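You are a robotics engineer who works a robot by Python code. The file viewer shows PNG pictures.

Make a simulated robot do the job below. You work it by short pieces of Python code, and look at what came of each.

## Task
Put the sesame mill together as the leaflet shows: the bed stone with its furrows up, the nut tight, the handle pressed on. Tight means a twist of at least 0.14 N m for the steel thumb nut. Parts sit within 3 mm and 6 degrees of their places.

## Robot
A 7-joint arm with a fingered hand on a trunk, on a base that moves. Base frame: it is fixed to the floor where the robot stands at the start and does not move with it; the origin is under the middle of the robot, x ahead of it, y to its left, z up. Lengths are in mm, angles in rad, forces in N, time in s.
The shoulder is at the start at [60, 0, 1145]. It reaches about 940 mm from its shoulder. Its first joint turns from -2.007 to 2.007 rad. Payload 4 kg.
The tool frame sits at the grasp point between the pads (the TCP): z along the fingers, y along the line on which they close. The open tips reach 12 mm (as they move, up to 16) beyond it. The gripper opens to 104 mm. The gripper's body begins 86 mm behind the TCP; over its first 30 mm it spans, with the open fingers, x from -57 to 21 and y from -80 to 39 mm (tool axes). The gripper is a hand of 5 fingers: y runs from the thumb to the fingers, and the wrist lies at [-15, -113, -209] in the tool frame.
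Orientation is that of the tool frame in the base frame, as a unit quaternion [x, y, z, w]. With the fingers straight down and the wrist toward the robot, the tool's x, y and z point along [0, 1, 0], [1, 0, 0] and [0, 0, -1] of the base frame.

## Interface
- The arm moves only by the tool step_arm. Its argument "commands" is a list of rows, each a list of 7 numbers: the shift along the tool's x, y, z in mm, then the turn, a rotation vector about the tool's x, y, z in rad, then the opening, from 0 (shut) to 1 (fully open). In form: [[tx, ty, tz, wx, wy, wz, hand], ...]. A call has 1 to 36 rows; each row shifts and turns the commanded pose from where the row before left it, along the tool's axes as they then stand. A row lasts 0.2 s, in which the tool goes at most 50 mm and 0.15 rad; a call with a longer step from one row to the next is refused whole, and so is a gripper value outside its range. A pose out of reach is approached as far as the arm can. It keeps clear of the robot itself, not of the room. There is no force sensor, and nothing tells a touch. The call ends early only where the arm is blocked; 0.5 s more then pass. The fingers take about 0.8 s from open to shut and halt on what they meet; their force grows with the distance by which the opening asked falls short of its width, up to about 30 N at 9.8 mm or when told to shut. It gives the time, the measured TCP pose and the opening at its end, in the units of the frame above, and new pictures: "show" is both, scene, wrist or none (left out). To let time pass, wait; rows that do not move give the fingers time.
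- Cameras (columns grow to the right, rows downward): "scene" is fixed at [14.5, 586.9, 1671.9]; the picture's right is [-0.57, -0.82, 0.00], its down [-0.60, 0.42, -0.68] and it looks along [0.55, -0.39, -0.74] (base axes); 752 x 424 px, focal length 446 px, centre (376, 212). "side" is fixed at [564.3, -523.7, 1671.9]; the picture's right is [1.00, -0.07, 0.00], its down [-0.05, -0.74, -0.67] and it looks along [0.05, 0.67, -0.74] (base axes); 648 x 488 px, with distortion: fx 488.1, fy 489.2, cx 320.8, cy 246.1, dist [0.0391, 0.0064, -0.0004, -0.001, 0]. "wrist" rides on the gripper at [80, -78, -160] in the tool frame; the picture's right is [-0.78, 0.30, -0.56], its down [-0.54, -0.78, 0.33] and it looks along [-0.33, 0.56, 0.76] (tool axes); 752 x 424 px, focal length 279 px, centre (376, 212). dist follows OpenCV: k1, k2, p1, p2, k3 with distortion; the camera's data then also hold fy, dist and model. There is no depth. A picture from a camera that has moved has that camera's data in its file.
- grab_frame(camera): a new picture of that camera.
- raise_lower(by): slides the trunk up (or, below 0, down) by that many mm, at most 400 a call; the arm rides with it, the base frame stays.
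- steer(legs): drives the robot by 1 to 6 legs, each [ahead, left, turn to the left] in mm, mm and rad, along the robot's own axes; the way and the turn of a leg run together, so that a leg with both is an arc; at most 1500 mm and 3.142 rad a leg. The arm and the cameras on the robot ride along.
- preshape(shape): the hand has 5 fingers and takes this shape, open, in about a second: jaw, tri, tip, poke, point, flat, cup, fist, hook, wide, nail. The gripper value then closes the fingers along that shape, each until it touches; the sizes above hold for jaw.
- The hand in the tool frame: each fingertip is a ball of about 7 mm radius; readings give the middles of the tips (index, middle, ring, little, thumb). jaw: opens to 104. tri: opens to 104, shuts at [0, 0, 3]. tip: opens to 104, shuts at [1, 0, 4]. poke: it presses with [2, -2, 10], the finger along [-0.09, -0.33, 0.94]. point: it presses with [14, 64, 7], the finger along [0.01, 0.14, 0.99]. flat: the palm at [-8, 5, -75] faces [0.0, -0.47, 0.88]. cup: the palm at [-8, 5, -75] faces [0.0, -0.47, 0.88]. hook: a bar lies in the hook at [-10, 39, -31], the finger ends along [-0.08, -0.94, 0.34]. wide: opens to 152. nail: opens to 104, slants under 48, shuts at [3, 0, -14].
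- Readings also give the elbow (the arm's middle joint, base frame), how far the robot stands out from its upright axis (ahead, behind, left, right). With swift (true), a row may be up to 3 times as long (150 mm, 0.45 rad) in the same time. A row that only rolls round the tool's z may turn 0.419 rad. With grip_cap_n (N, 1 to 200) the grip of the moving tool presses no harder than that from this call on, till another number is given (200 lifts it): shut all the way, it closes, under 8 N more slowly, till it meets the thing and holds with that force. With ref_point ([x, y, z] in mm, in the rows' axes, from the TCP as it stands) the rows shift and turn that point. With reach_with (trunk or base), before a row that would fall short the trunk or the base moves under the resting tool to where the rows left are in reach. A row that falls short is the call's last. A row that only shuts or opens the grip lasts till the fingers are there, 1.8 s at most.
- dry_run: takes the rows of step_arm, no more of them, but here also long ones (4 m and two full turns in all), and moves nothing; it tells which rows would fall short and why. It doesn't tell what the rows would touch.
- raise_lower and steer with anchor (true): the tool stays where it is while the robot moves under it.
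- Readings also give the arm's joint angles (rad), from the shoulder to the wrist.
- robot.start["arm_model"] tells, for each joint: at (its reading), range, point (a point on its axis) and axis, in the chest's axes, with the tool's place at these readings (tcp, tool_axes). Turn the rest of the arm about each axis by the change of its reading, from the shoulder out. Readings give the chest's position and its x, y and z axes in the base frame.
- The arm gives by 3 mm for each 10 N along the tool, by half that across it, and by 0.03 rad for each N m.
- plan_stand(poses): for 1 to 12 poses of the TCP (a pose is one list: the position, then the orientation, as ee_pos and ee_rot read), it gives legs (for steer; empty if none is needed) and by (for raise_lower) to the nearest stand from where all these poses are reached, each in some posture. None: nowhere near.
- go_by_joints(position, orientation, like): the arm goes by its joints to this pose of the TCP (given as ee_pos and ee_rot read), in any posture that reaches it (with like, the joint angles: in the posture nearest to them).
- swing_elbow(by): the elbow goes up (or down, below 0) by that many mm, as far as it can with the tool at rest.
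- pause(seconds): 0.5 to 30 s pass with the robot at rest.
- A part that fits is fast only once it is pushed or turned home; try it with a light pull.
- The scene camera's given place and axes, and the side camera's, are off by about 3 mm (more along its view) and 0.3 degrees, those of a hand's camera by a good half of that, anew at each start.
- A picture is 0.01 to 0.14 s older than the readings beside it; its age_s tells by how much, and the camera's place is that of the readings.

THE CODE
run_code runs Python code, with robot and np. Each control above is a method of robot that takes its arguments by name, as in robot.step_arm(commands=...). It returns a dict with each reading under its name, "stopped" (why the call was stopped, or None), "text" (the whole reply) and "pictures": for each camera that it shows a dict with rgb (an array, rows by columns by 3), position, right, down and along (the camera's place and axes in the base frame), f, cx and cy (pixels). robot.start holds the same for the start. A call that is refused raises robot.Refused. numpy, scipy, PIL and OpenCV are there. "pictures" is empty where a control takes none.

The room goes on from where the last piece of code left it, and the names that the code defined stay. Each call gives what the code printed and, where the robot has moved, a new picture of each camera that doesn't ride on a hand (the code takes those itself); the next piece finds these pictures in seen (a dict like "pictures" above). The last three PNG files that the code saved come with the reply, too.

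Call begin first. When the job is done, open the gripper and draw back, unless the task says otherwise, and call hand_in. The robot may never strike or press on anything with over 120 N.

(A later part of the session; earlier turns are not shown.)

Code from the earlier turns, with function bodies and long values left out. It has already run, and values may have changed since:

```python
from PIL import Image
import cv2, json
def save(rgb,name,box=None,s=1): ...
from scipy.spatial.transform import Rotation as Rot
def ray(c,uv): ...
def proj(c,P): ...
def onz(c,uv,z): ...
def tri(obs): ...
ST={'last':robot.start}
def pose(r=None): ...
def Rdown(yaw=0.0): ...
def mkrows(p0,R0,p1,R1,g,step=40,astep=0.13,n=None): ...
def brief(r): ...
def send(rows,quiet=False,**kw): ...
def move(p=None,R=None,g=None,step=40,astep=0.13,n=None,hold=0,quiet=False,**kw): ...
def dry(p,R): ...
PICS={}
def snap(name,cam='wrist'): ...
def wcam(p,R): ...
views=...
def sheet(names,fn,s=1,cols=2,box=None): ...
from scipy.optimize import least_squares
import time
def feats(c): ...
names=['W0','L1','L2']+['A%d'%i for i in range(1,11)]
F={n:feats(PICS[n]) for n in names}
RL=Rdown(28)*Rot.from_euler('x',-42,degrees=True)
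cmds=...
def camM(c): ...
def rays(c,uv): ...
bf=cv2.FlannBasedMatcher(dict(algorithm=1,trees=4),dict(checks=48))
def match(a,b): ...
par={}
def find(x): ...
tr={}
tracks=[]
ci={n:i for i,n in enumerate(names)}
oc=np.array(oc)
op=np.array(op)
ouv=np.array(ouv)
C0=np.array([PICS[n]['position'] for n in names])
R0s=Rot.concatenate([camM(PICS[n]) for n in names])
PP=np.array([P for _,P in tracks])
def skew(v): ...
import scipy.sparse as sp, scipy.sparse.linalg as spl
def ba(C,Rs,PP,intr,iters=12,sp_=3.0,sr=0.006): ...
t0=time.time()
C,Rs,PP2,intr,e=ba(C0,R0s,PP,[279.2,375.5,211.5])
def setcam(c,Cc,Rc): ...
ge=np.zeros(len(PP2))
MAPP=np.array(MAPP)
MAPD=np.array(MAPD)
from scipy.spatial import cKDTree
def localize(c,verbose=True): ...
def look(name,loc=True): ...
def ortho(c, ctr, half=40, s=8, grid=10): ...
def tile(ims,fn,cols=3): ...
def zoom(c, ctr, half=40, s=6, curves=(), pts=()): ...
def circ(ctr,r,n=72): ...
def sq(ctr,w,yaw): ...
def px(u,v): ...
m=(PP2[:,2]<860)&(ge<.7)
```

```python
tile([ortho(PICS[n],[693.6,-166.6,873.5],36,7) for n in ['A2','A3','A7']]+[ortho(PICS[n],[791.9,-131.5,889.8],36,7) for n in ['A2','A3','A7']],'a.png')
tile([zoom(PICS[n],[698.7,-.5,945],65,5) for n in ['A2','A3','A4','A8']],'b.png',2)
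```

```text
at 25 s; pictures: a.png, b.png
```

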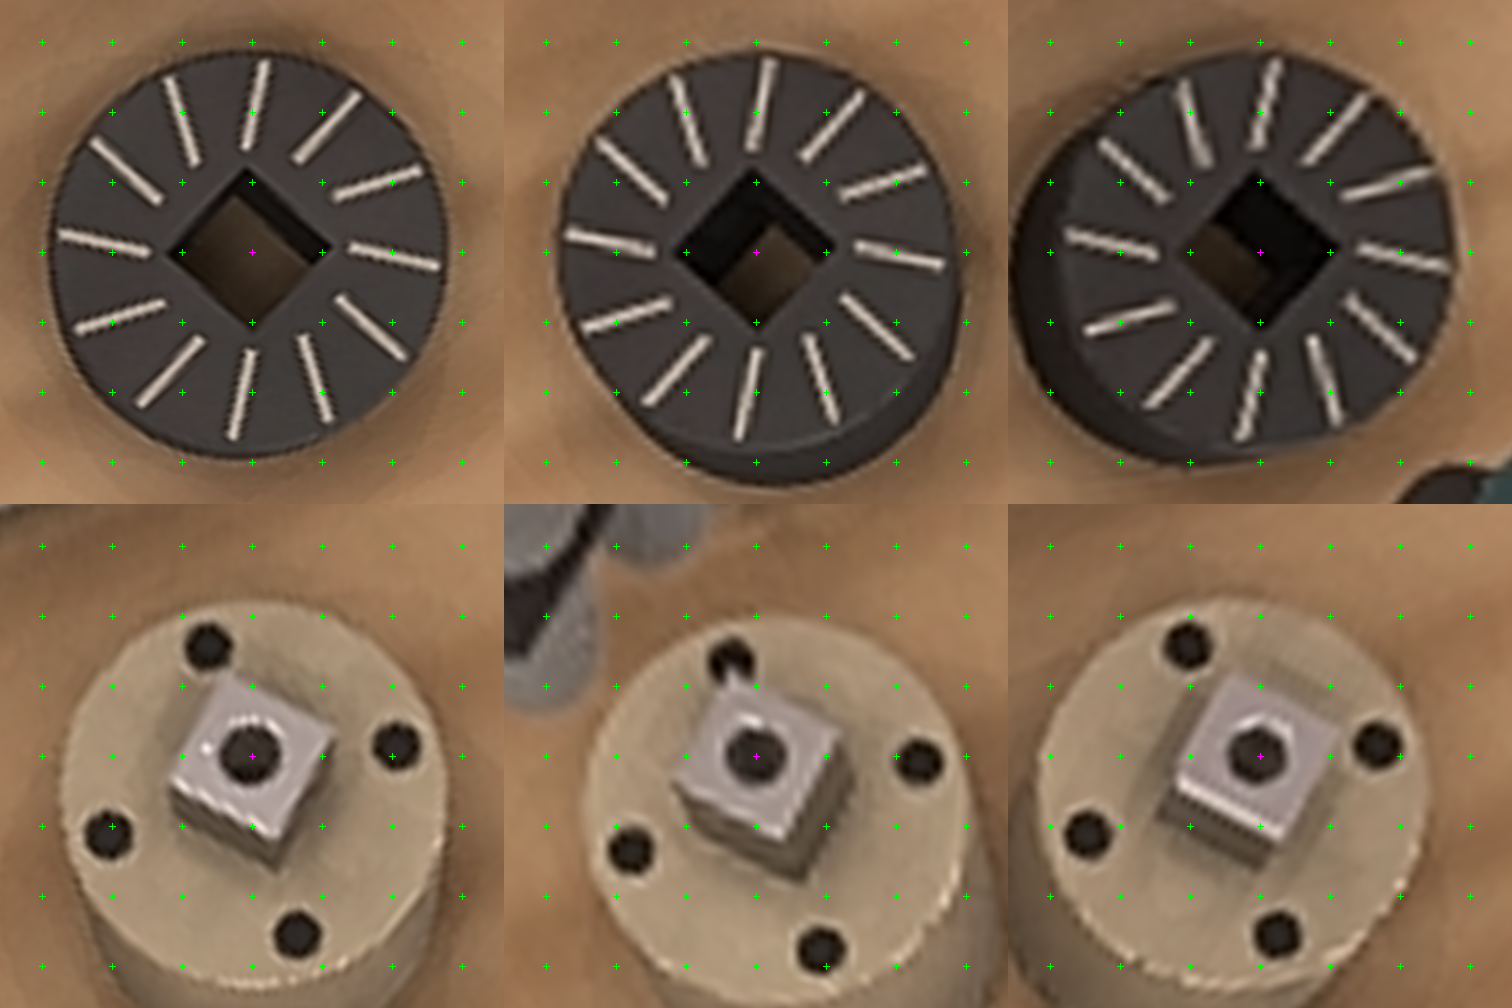

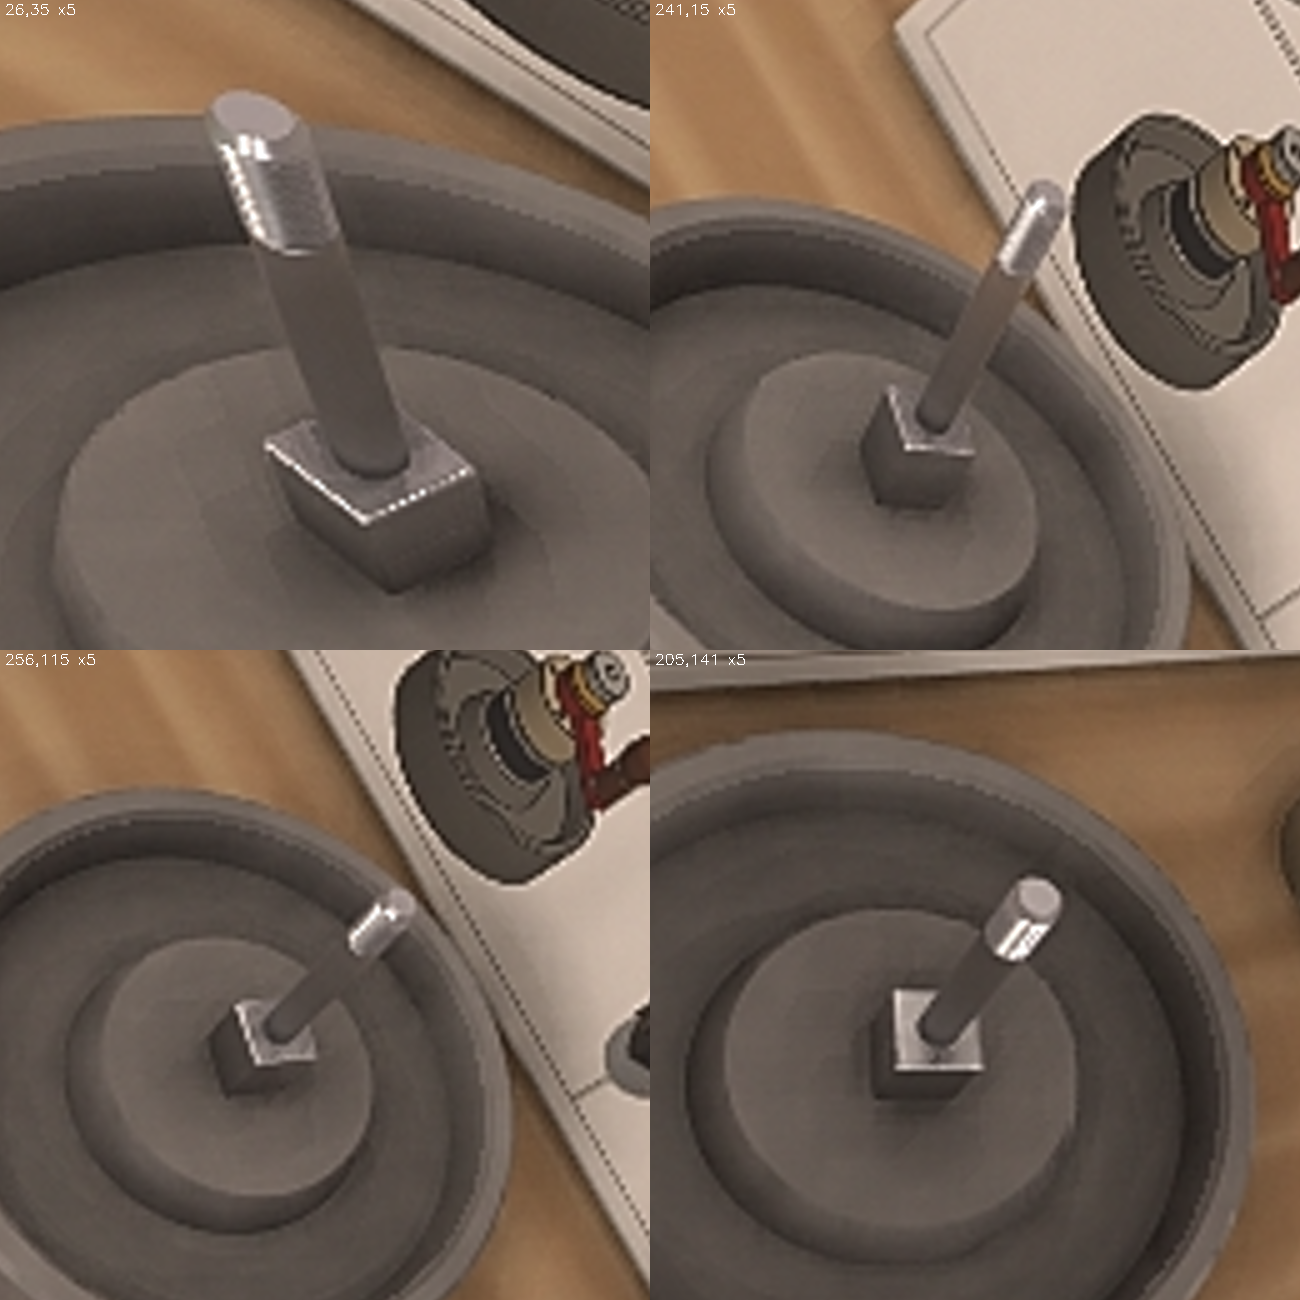

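```python
def zp(u0,v0,s,x,y): return (u0+(x-(s-1)/2)/s, v0+(y-(s-1)/2)/s)
A2,A3,A4,A8=[PICS[n] for n in['A2','A3','A4','A8']]
z2=lambda x,y:zp(26,35,5,x,y); z3=lambda x,y:zp(241,15,5,x-650,y); z4=lambda x,y:zp(256,115,5,x,y-650); z8=lambda x,y:zp(205,141,5,x-650,y-650)
for nm,o in [('c1',[(A2,z2(367,522)),(A3,z3(906,448)),(A4,z4(258,1063)),(A8,z8(897,1068))]),
 ('c2',[(A2,z2(475,470)),(A3,z3(972,454)),(A4,z4(315,1054)),(A8,z8(982,1067))]),
 ('c3',[(A2,z2(266,444)),(A3,z3(891,388)),(A4,z4(238,1003)),(A8,z8(895,991))]),
 ('b1',[(A2,z2(393,591)),(A3,z3(877,503)),(A4,z4(230,1097)),(A8,z8(875,1098))]),
 ('top',[(A2,z2(254,116)),(A3,z3(1044,195)),(A4,z4(400,902)),(A8,z8(1038,900))]),
 ('thr',[(A2,z2(293,226)),(A3,z3(1015,260)),(A4,z4(365,938)),(A8,z8(1012,940))])]:
    print(nm,tri(o))
tile([zoom(PICS[n],[698.7,-.5,890],110,3,[circ([698.7,-.5,897],80),circ([698.7,-.5,897],72),circ([698.7,-.5,852],80),circ([698.7,-.5,897],35)]) for n in ['A2','A3','A4','A6']],'b.png',2)
tile([zoom(PICS[n],[693.6,-166.6,873.5],45,6,[circ([693.6,-166.2,873.5],28),circ([693.6,-166.2,853],28)]) for n in ['A3','A7','A9']]+[zoom(PICS[n],[791.9,-131.5,880],45,6,[circ([791.9,-131.3,880],28),circ([791.9,-131.3,853],28)]) for n in ['A2','A3','A8']],'a.png')
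```

```text
c1 (array([697.39,   0.64, 901.19]), array([1.81, 2.52, 3.94, 2.93]))
c2 (array([702.13,  -9.36, 919.74]), array([ 4.36,  3.29,  3.28, 10.4 ]))
c3 (array([694.43,   7.05, 915.66]), array([ 4.02,  2.84,  3.33, 10.14]))
b1 (array([697.39,   0.32, 881.01]), array([1.84, 2.6 , 4.65, 3.24]))
top (array([698.55,  -0.52, 979.11]), array([0.49, 0.86, 0.38, 0.2 ]))
thr (array([698.47,  -1.03, 963.69]), array([0.26, 0.22, 0.53, 0.38]))
at 25 s; pictures: b.png, a.png
```

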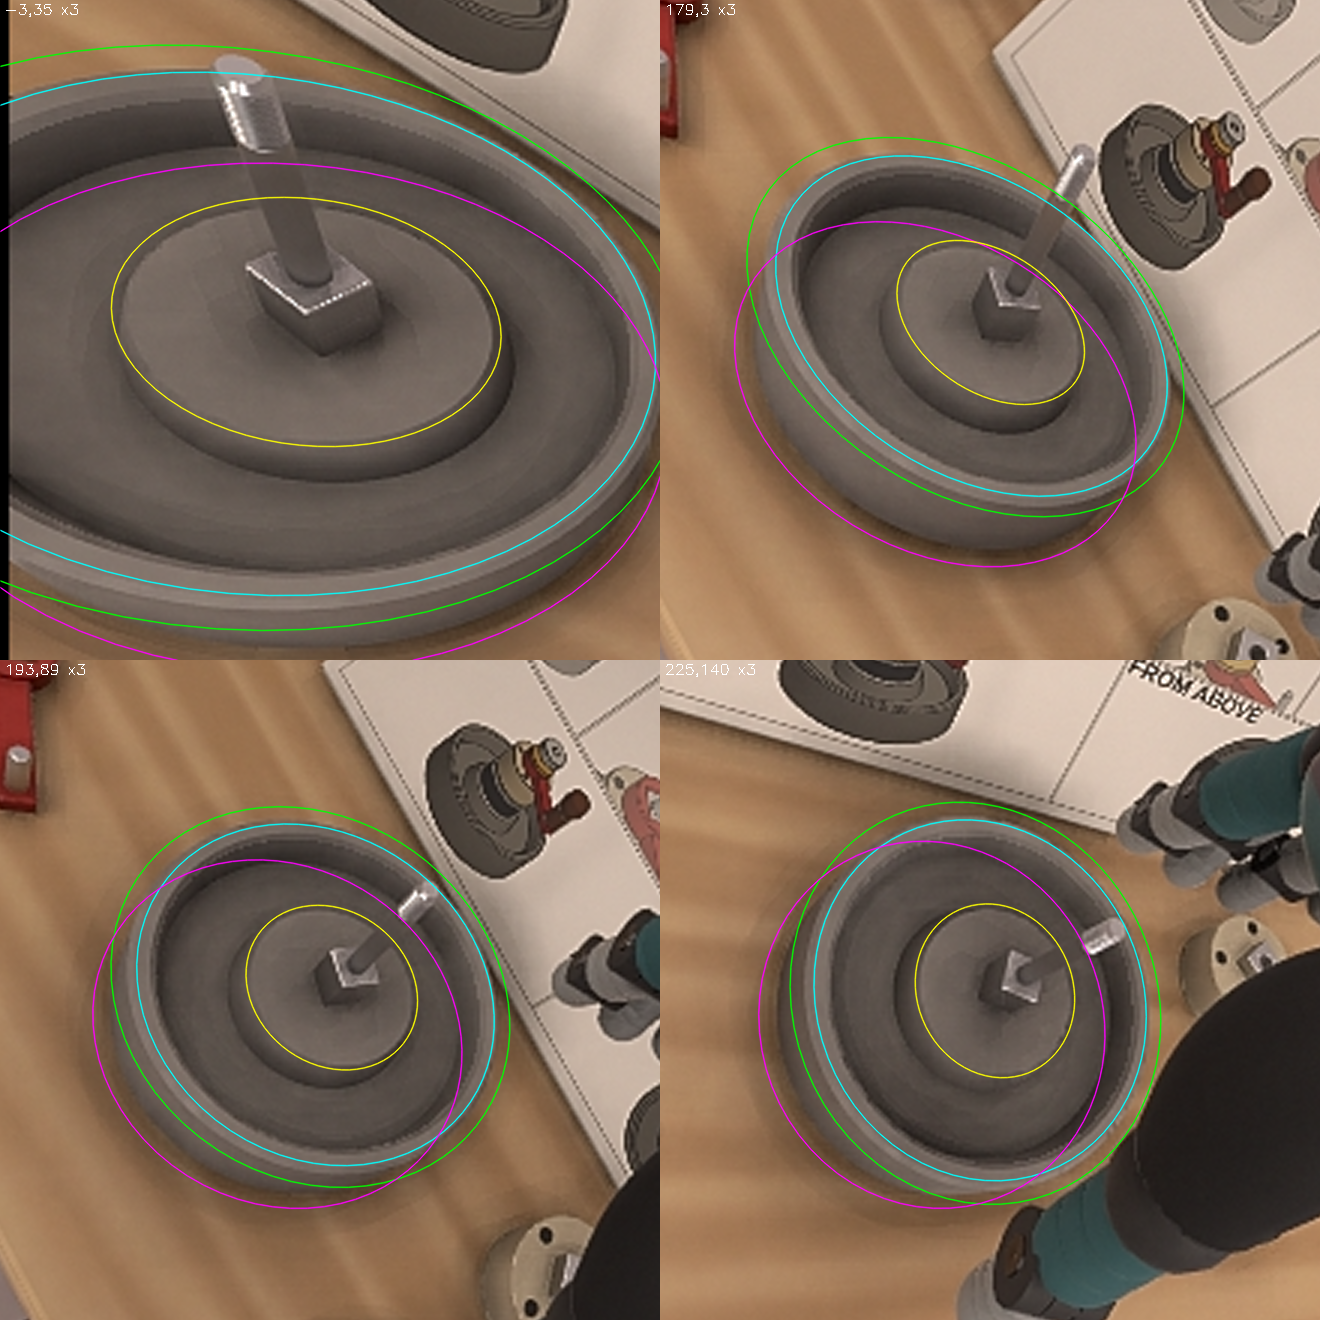

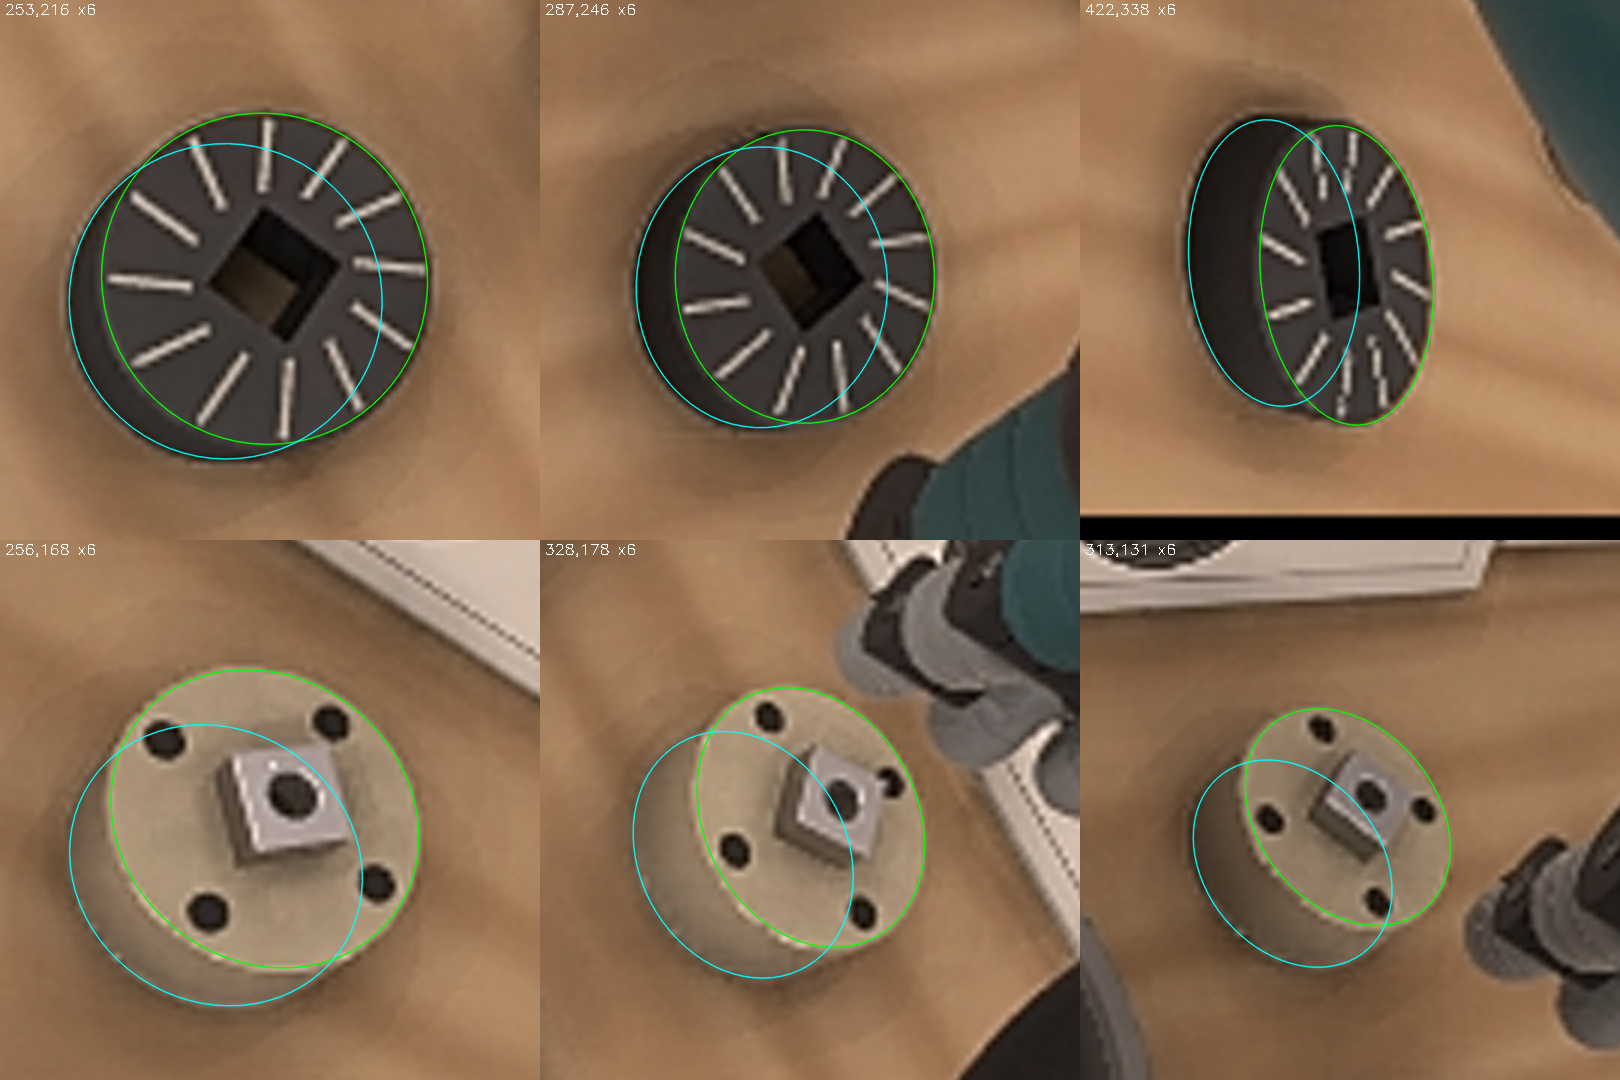

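```python
def sync(r):
    ST['last']=r; ST['p'],ST['R']=pose(r); print(r['stopped'],r['ee_pos'],r['joint angles'],r['elbow'],r['width'])
move([570,100,1100],Rdown(0),step=25)
sync(robot.raise_lower(by=-130,anchor=True))
move([640,-40,1060],Rdown(10),step=25); look('B1'); print(ST['last']['joint angles'])
move([670,-60,1040],Rdown(40),step=25); look('B2'); print(ST['last']['joint angles'])
tile([ortho(PICS[n],[677,37,916],40,7) for n in ['B1','B2','A9']]+[ortho(PICS[n],[698.6,-.6,916],40,7) for n in ['A2','A3','A8']],'a.png')
```

```text
t 26.5 pos [ 568.2   98.9 1099.9] err [-1.8 -1.1 -0.1] rot err(deg) [-0.    0.16  0.32] w 103.6 stopped None
None [569.6, 97.9, 1100.3] [-0.62, 0.178, -0.485, 1.553, -0.021, 0.791, 0.175] [111.2, 36.9, 1361.8] 103.6
t 30.9 pos [ 635.5  -37.6 1061.9] err [-4.5  2.4  1.9] rot err(deg) [-0.24 -0.1  -0.18] w 103.6 stopped None
loc n 521 med px 0.21 shift [-1.31  0.29  0.17] rot [-0.04  0.04  0.03]
[-0.106, 0.389, -0.358, 1.403, 0.483, 0.801, -0.595]
t 32.6 pos [ 666.9  -60.9 1041.3] err [-3.1 -0.9  1.3] rot err(deg) [-0.35 -0.21 -0.16] w 103.6 stopped None
loc n 304 med px 0.20 shift [ 0.01 -0.07  0.15] rot [-0.01 -0.09  0.  ]
[0.185, 0.613, -0.141, 1.108, 0.679, 1.119, -1.194]
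at 33 s; pictures: scene, side, a.png
```

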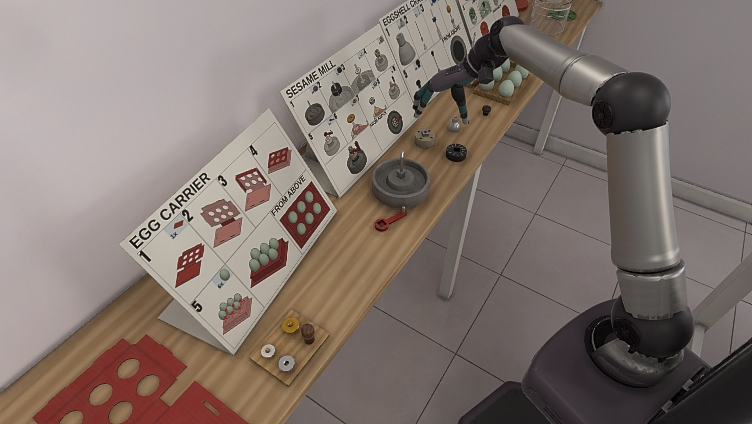

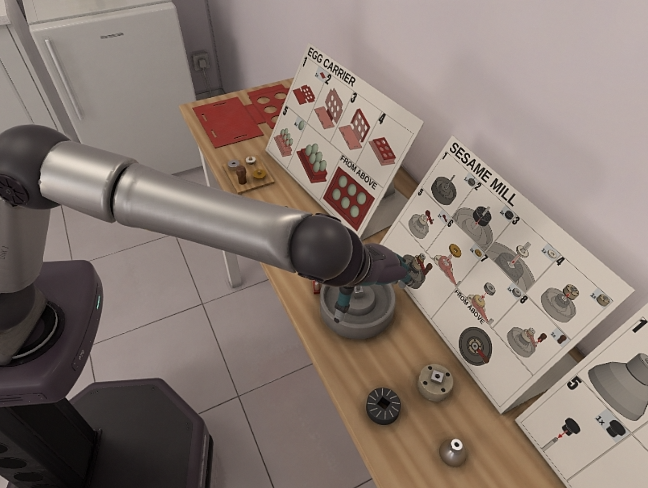

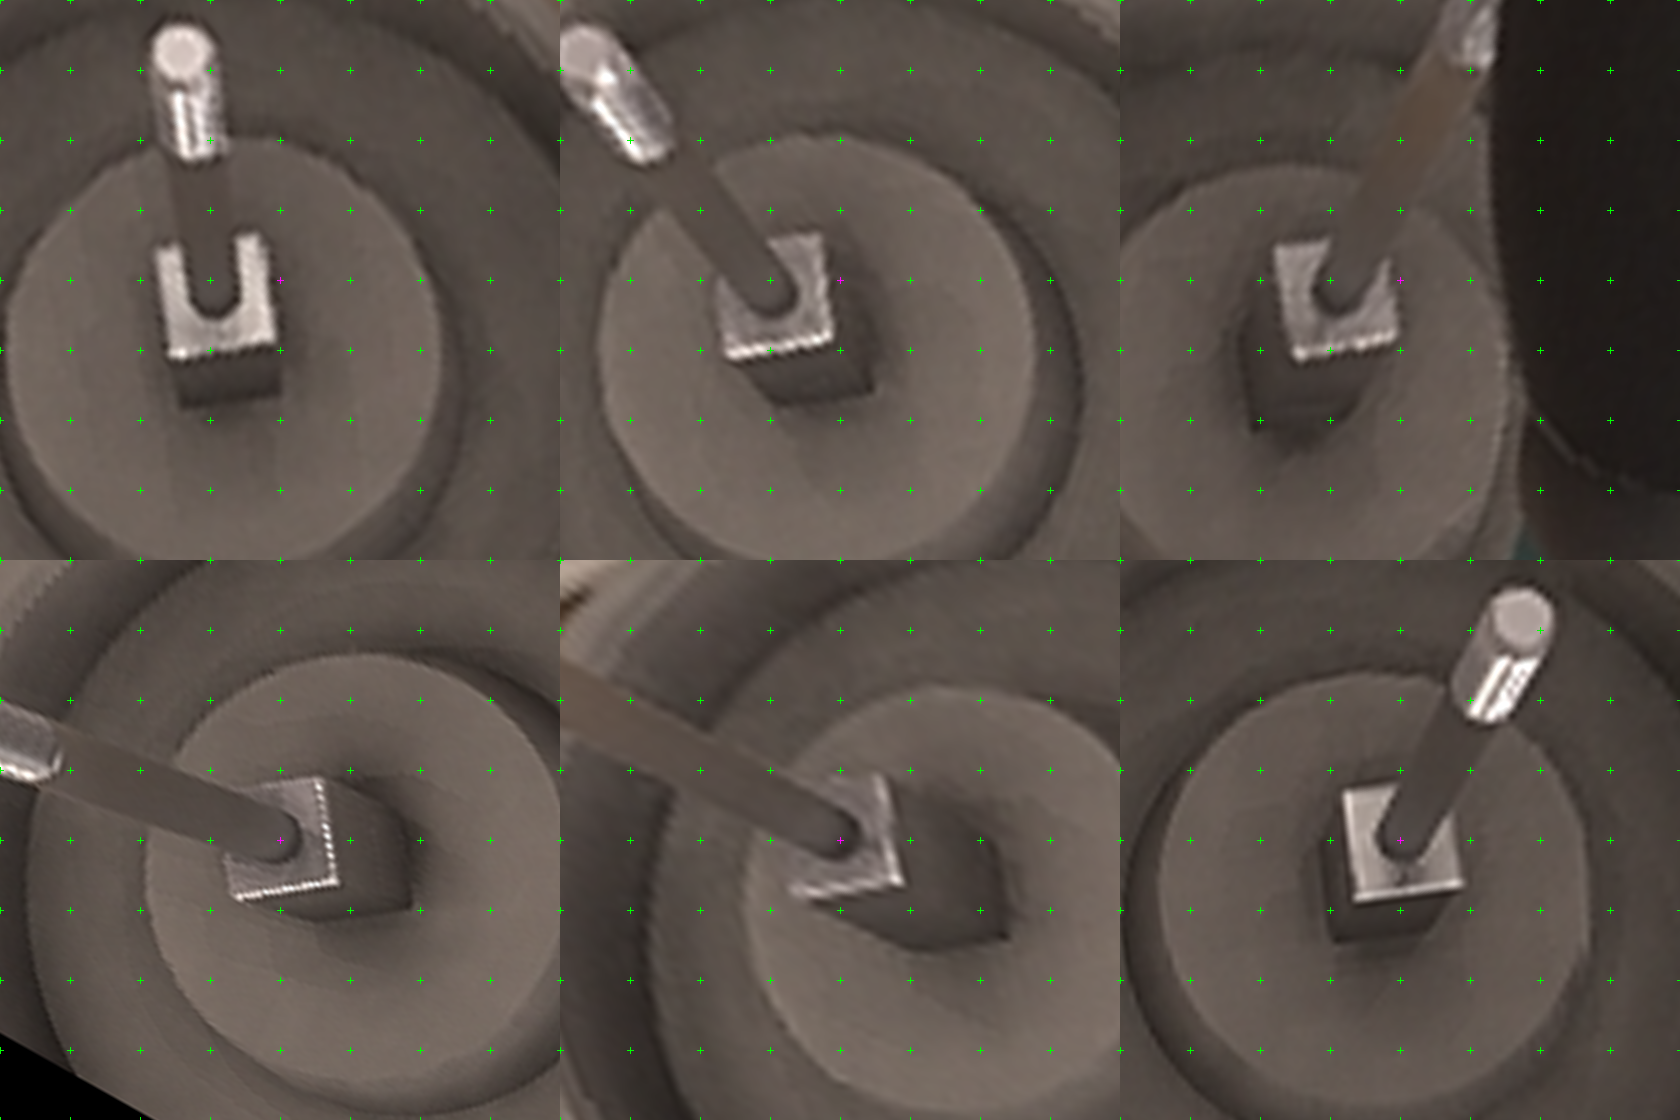

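```python
def shape(s):
    r=robot.preshape(shape=s); ST['last']=r; ST['g']=1.0; print(s,r['width'],r['fingertips'])
def grip(g,hold=0,**kw):
    r=send([[0,0,0,0,0,0,g]]*(1+hold),quiet=True,**kw); print('grip %.3f'%g,'w',r['width'],r['fingertips']); return r
def toolcam(c):
    # the same picture, with the nominal camera in tool axes
    return dict(rgb=c['rgb'],position=HE_p,right=HE_M[:,0],down=HE_M[:,1],along=HE_M[:,2],f=279.2,cx=375.5,cy=211.5)
HE_p=np.mean([PICS[n]['R'].inv().apply(PICS[n]['position']-PICS[n]['p']) for n in names],0)
HE_R=Rot.concatenate([PICS[n]['R'].inv()*camM(PICS[n]) for n in names]).mean(); HE_M=HE_R.as_matrix(); print(HE_p,HE_M)
def ball(c,P,r=7):
    d=np.array(P)-c['position'];d/=np.linalg.norm(d);a=np.cross(d,[0,0,1.]);a/=np.linalg.norm(a);b=np.cross(d,a);t=np.linspace(0,2*np.pi,40)
    return np.array(P)+r*(np.outer(np.cos(t),a)+np.outer(np.sin(t),b))
ims=[]
for s in ['tri','tip','nail']:
    shape(s)
    for g in [0.55,0.27,0.0]:
        grip(g); c=toolcam(snap(f'H{s}{g}'))
        ims.append(zoom(c,[0,0,0],70,4,[ball(c,t) for t in ST['last']['fingertips']],[[0,0,0]]))
tile(ims,'a.png')
```

```text
[  79.44  -78.84 -159.31] [[-0.78 -0.54 -0.34]
 [ 0.3  -0.78  0.56]
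 [-0.56  0.33  0.76]]
tri 102.1 [[9.1, 57.8, 2.8], [-8.9, 59.2, 4.4], [-25.4, -7.1, -51.9], [-36.1, -8.8, -56.3], [-0.2, -59.7, 2.0]]
grip 0.550 w 55.9 [[8.8, 34.5, 4.4], [-7.7, 35.2, 3.7], [-25.1, -6.7, -55.4], [-35.3, -7.9, -62.8], [-0.4, -37.3, 3.0]]
grip 0.270 w 25.2 [[7.8, 17.7, 3.8], [-9.0, 18.0, 2.6], [-24.3, -7.2, -56.4], [-36.0, -8.4, -63.3], [0.9, -16.4, 2.4]]
grip 0.000 w 0.0 [[7.9, 1.7, 3.6], [-9.2, 1.3, 4.7], [-24.3, -7.2, -56.4], [-37.6, -8.1, -63.0], [-0.2, -4.9, 2.0]]
tip 97.4 [[1.7, 55.8, 2.7], [-9.3, -4.3, -46.7], [-24.3, -7.2, -56.4], [-35.5, -8.5, -62.7], [-0.1, -51.9, 4.1]]
grip 0.550 w 56.3 [[0.4, 35.4, 3.8], [-8.2, -4.2, -47.4], [-24.7, -7.0, -55.0], [-36.9, -7.1, -62.7], [-0.8, -36.4, 3.2]]
grip 0.270 w 26.2 [[-0.6, 21.0, 4.3], [-8.2, -4.2, -47.4], [-24.7, -7.0, -55.0], [-36.0, -8.2, -62.2], [0.7, -20.9, 3.5]]
grip 0.000 w 0.0 [[2.3, 2.4, 3.9], [-9.0, -4.3, -49.8], [-25.3, -7.1, -57.8], [-36.0, -8.3, -64.6], [-4.1, -2.9, 0.9]]
nail 95.2 [[-0.2, 50.8, 5.2], [-9.4, -4.2, -48.7], [-24.3, -6.8, -56.3], [-36.4, -7.7, -63.3], [-2.5, -53.5, 3.5]]
grip 0.550 w 57.0 [[-0.1, 36.1, -7.1], [-9.0, -3.7, -46.0], [-24.8, -7.0, -55.0], [-35.9, -7.9, -62.2], [0.6, -36.3, -8.1]]
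grip 0.270 w 27.8 [[2.2, 21.3, -14.3], [-9.0, -3.7, -46.0], [-25.7, -7.0, -54.6], [-37.5, -8.3, -62.1], [2.8, -21.6, -15.1]]
grip 0.000 w 0.0 [[5.4, 3.9, -11.7], [-9.0, -3.7, -46.0], [-24.6, -7.3, -55.3], [-36.1, -8.0, -62.4], [1.9, -6.0, -15.0]]
at 50 s; pictures: scene, side, a.png
```

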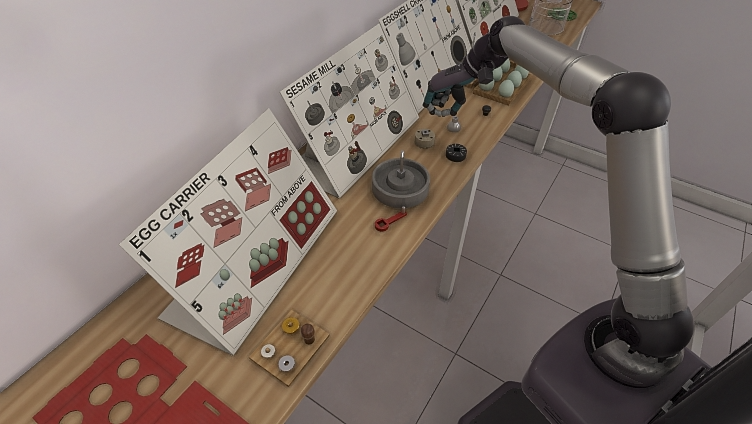

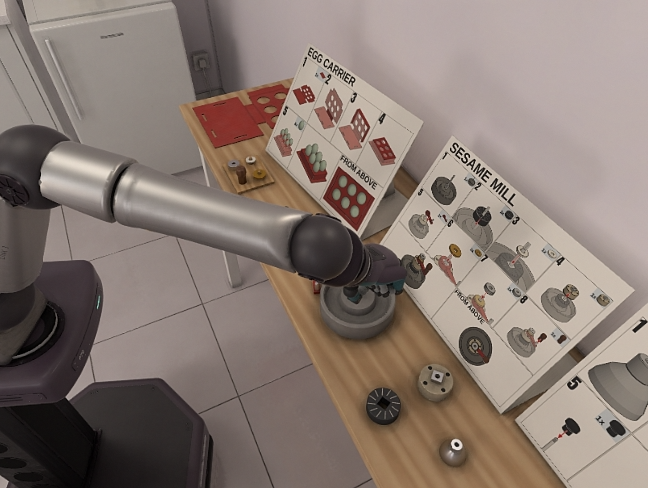

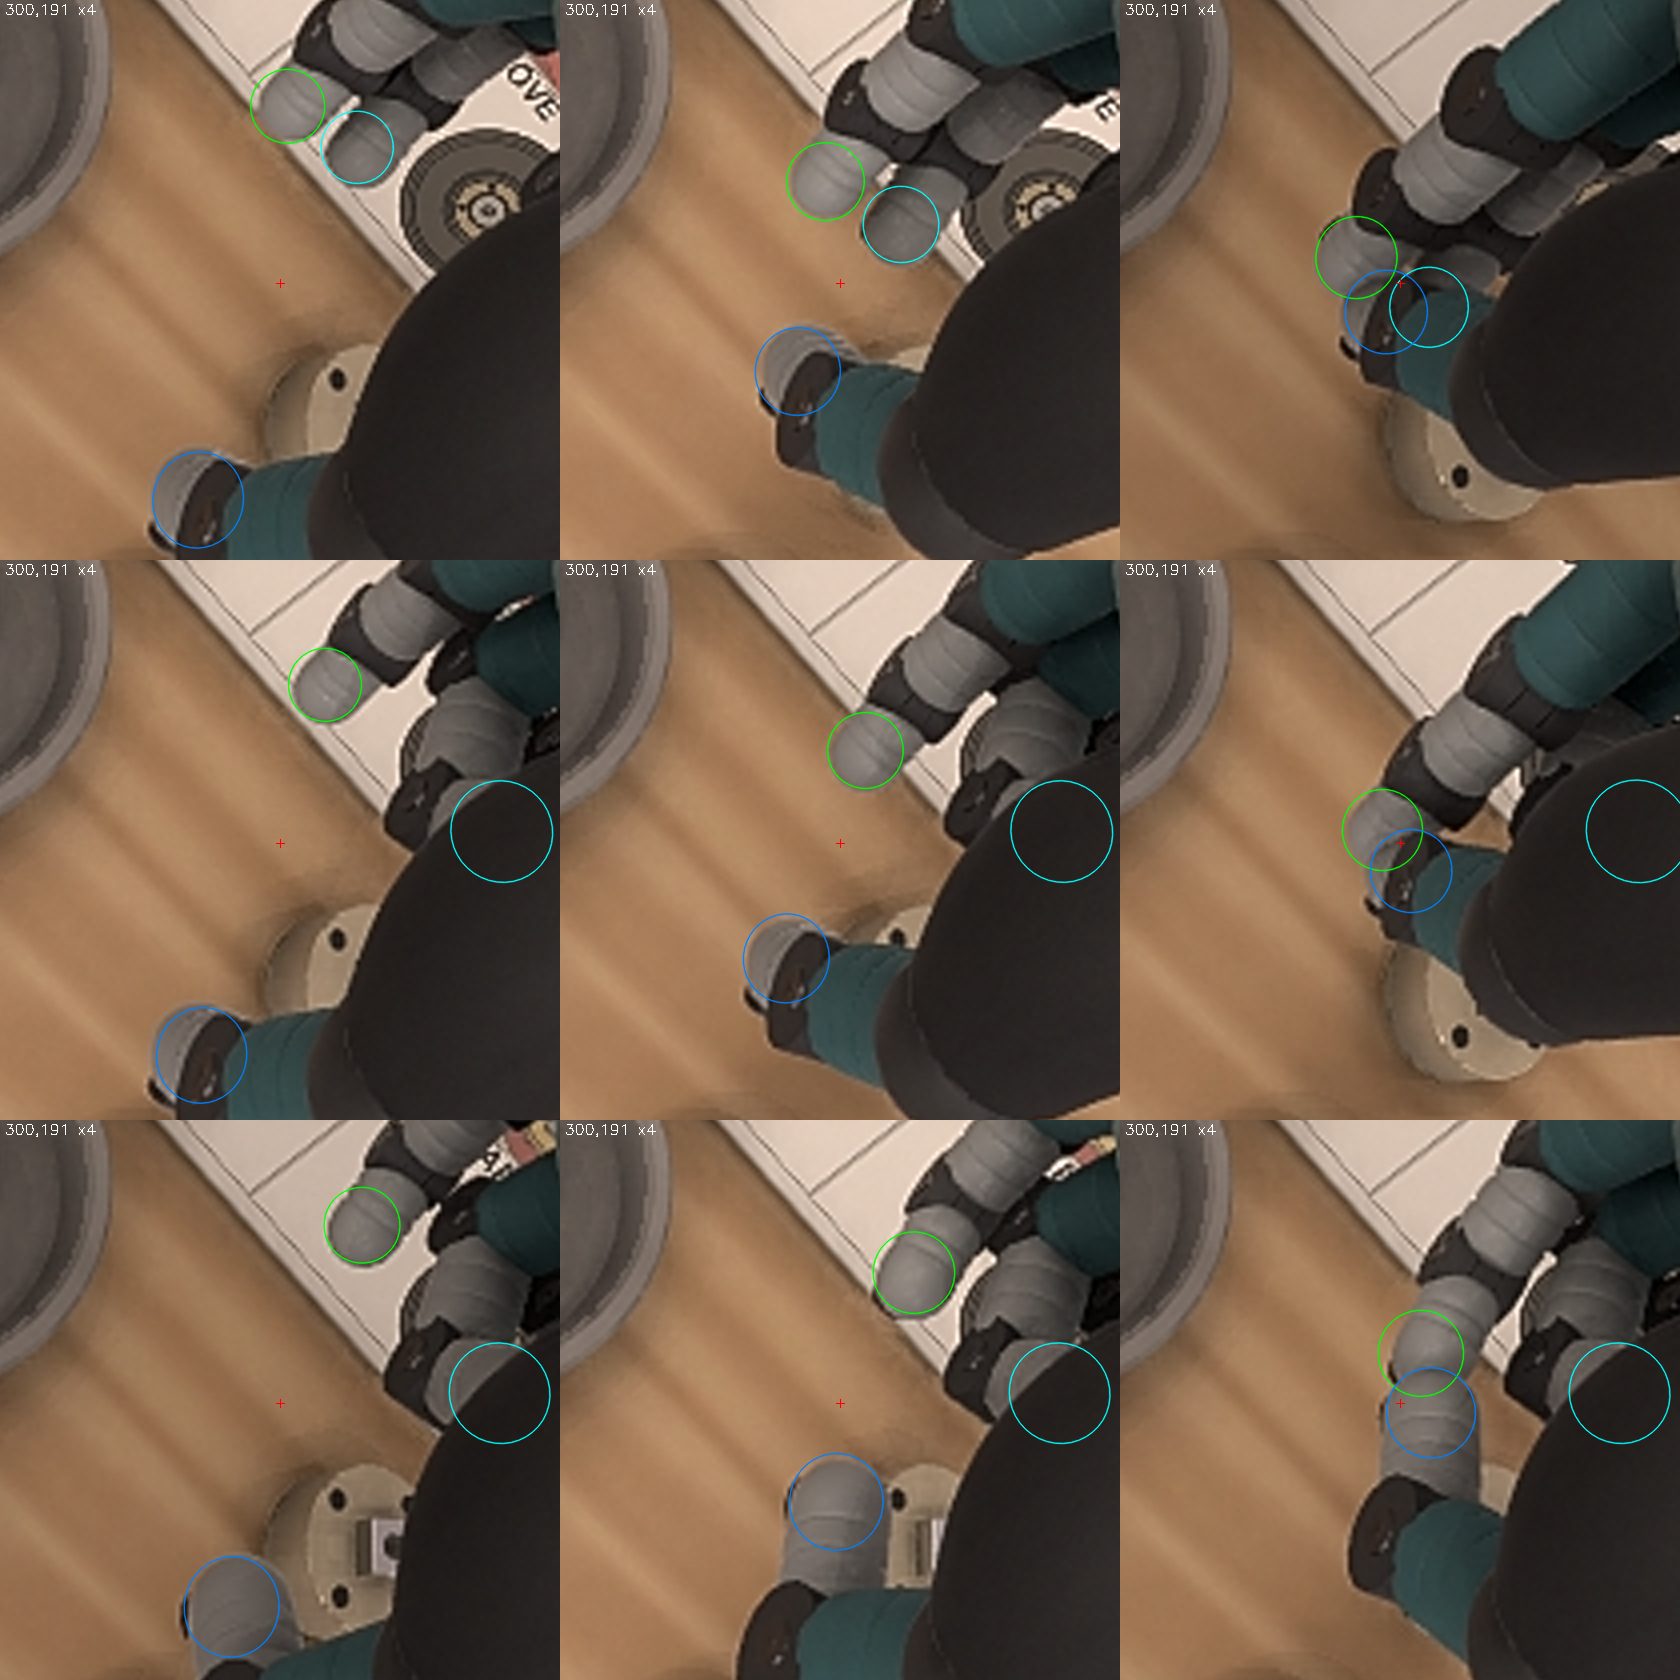

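```python
def toolpose(c):
    R=camM(c)*HE_R.inv(); return c['position']-R.apply(HE_p),R
CNT=[0]
def where(verbose=False):
    CNT[0]+=1; n='V%d'%CNT[0]; c=snap(n); c['cp']=ST['p'].copy(); c['cR']=ST['R']; localize(c,verbose); ST['c']=c
    return toolpose(c)
shape('tri'); grip(0.4)
move([675,46,1020],Rdown(10),step=20)
prev=None
for d in [(0,0,0),(1,0,0),(1,0,0),(1,0,0),(-1,0,0),(-1,0,0),(-1,0,0),(0,1,0),(0,1,0),(0,1,0),(0,-1,0),(0,-1,0),(0,-1,0),(0,0,-2),(0,0,-2),(0,0,-2)]:
    move(ST['p']+d,quiet=True); p,R=where()
    print(d,'cmd',ST['p'],'read',pose()[0],'vis',p,'rot',np.degrees((R*ST['R'].inv()).as_rotvec()),ST['last']['t'])
```

```text
tri 94.8 [[8.3, 55.6, 3.9], [-9.1, 55.3, 4.2], [-24.6, -7.3, -55.3], [-36.0, -8.3, -62.1], [-0.3, -56.9, 1.7]]
grip 0.400 w 41.3 [[9.2, 27.8, 3.3], [-8.6, 27.7, 3.7], [-24.6, -7.3, -55.3], [-36.3, -8.2, -62.4], [-0.5, -29.1, 2.5]]
t 53.9 pos [ 674.1   46.4 1021.8] err [-0.9  0.4  1.8] rot err(deg) [-0.25  0.06 -0.18] w 40.8 stopped None
(0, 0, 0) cmd [ 675.   46. 1020.] read [ 674.1   46.4 1021.7] vis [ 674.19   46.22 1022.86] rot [-0.24  0.17 -0.23] 54.1
(1, 0, 0) cmd [ 676.   46. 1020.] read [ 675.6   47.6 1021.9] vis [ 676.19   46.49 1021.78] rot [-0.24  0.16 -0.19] 54.7
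(1, 0, 0) cmd [ 677.   46. 1020.] read [ 678.    45.9 1022.1] vis [ 677.42   45.9  1022.06] rot [-0.24  0.14 -0.19] 55.3
(1, 0, 0) cmd [ 678.   46. 1020.] read [ 677.3   46.6 1021.8] vis [ 678.     45.89 1021.22] rot [-0.25  0.19 -0.19] 55.8
(-1, 0, 0) cmd [ 677.   46. 1020.] read [ 676.6   45.8 1020.9] vis [ 676.47   45.44 1021.3 ] rot [-0.22  0.13 -0.18] 56.5
(-1, 0, 0) cmd [ 676.   46. 1020.] read [ 674.6   45.3 1020.9] vis [ 675.52   45.22 1021.68] rot [-0.22  0.15 -0.19] 57.0
(-1, 0, 0) cmd [ 675.   46. 1020.] read [ 673.6   45.8 1021.4] vis [ 673.73   45.73 1021.  ] rot [-0.22  0.14 -0.16] 57.5
(0, 1, 0) cmd [ 675.   47. 1020.] read [ 673.6   45.8 1021.3] vis [ 673.73   45.73 1020.84] rot [-0.22  0.13 -0.18] 57.9
(0, 1, 0) cmd [ 675.   48. 1020.] read [ 673.7   45.3 1020.2] vis [ 673.49   46.38 1021.01] rot [-0.23  0.12 -0.17] 58.2
(0, 1, 0) cmd [ 675.   49. 1020.] read [ 674.    49.  1020.8] vis [ 674.27   47.72 1020.53] rot [-0.25  0.15 -0.17] 58.8
(0, -1, 0) cmd [ 675.   48. 1020.] read [ 672.9   47.6 1020.9] vis [ 674.25   47.16 1020.28] rot [-0.22  0.13 -0.19] 59.3
(0, -1, 0) cmd [ 675.   47. 1020.] read [ 674.6   45.  1021.8] vis [ 673.81   45.69 1020.72] rot [-0.23  0.14 -0.2 ] 59.8
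(0, -1, 0) cmd [ 675.   46. 1020.] read [ 672.5   44.  1021.4] vis [ 674.1    44.81 1020.98] rot [-0.23  0.15 -0.2 ] 60.4
(0, 0, -2) cmd [ 675.   46. 1018.] read [ 673.7   45.6 1019.3] vis [ 673.76   44.24 1018.57] rot [-0.2   0.09 -0.19] 61.0
(0, 0, -2) cmd [ 675.   46. 1016.] read [ 672.2   45.6 1017.6] vis [ 673.61   45.17 1017.02] rot [-0.23  0.11 -0.18] 61.6
(0, 0, -2) cmd [ 675.   46. 1014.] read [ 673.4   44.8 1013.8] vis [ 673.3    45.04 1014.1 ] rot [-0.24  0.15 -0.18] 62.5
at 62 s; pictures: scene, side
```

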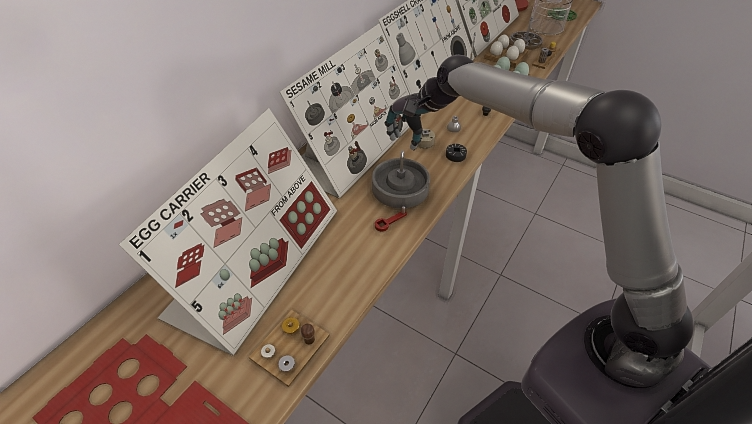

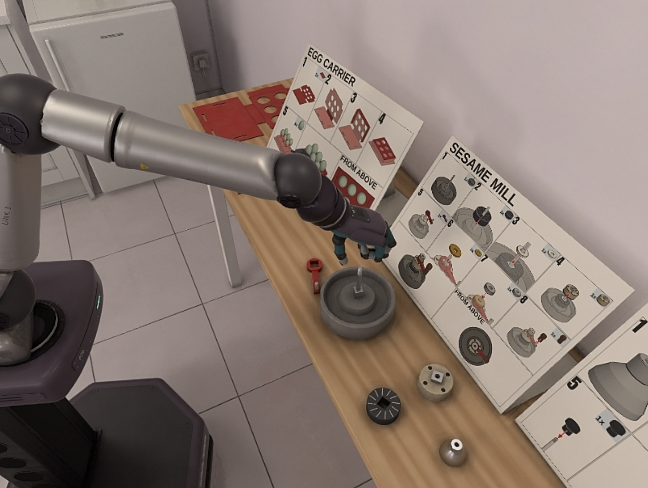

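```python
def servo(pt,Rt=None,tol=0.6,it=4,step=10,verbose=True):
    pt=np.array(pt,float)
    for k in range(it+1):
        p,R=where()
        e=pt-p; er=(Rt*R.inv()).as_rotvec() if Rt is not None else np.zeros(3)
        if verbose: print(' servo',p,'e',e,np.degrees(er))
        if k==it or (np.linalg.norm(e[:2])<tol and abs(e[2])<max(tol,0.9) and np.degrees(np.linalg.norm(er))<0.5): break
        move(ST['p']+e,Rot.from_rotvec(er)*ST['R'],step=step,quiet=True)
    return p,R
move([676,46.5,938],step=10)
servo([675,46.2,938],Rdown(10),tol=0.8)
c=ST['c']; a=zoom(c,[675,46.2,938],100,4,[circ([675,46.2,979],3.5),sq([675,46.2,916],16,8.4)])
grip(0,grip_cap_n=25); where()
c=ST['c']; b=zoom(c,[675,46.2,938],100,4,[circ([675,46.2,979],3.5),sq([675,46.2,916],16,8.4)])
tile([a,b],'a.png')
```

```text
t 64.5 pos [674.4  44.7 938.6] err [-1.6 -1.8  0.6] rot err(deg) [-0.25  0.06 -0.18] w 40.8 stopped None
 servo [674.37  44.61 938.51] e [ 0.63  1.59 -0.51] [ 0.27 -0.2   0.21]
 servo [674.56  46.07 937.39] e [0.44 0.13 0.61] [ 0.05 -0.05  0.19]
grip 0.000 w 0.0 [[8.1, -5.2, 1.2], [-11.4, -4.3, -2.6], [-25.2, -7.2, -61.8], [-36.2, -7.6, -66.9], [0.6, 2.0, -0.1]]
at 67 s; pictures: scene, side, a.png
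```

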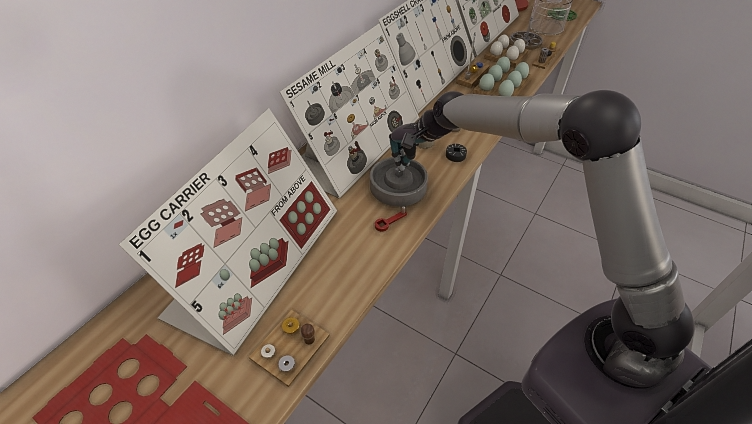

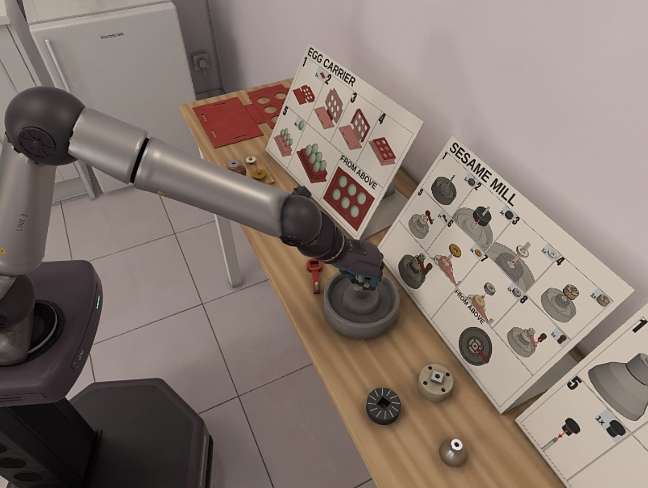

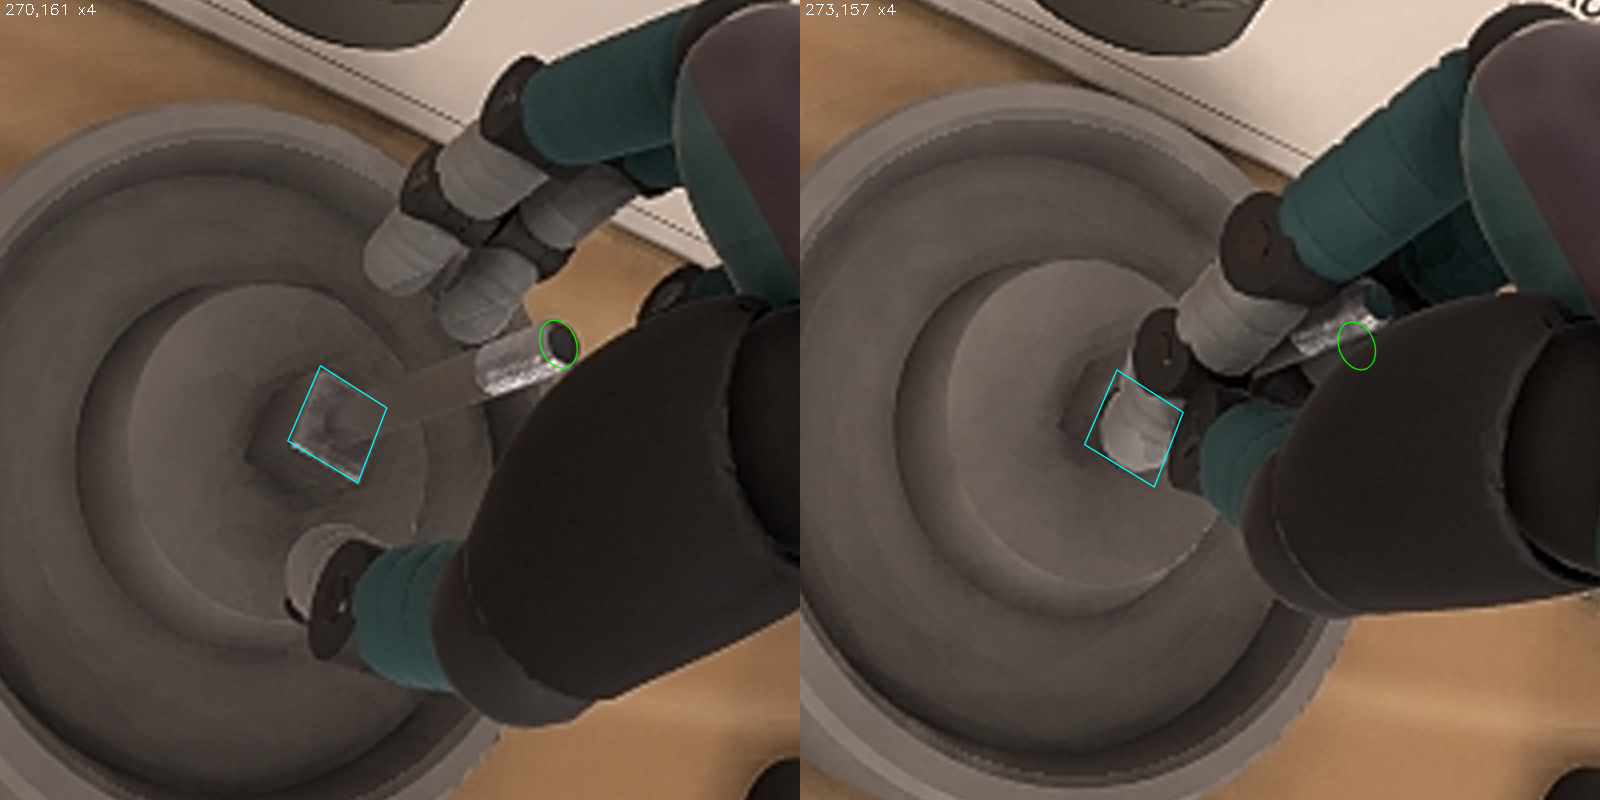

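```python
c=ST['c']; print(onz(c,zp(273,157,4,1378-800,298),979))
move(ST['p']+[8,-20,0],step=4); where(); print(ST['last']['fingertips'])
a=zoom(ST['c'],[690,20,920],110,3.6.__round__(),[circ([690,24,896],34),circ([690,24,896],72)])
tile([a],'a.png')
```

```text
[684.34  46.29 979.  ]
t 69.2 pos [682.5  30.  938.6] err [-2.13  1.91  1.11] rot err(deg) [-0.55 -0.32  0.5 ] w 0.0 stopped None
[[8.3, -3.6, 1.5], [-9.9, -6.2, -2.8], [-25.2, -4.8, -65.6], [-37.2, -5.1, -70.3], [-0.8, 8.5, -3.3]]
at 69 s; pictures: scene, side, a.png
```

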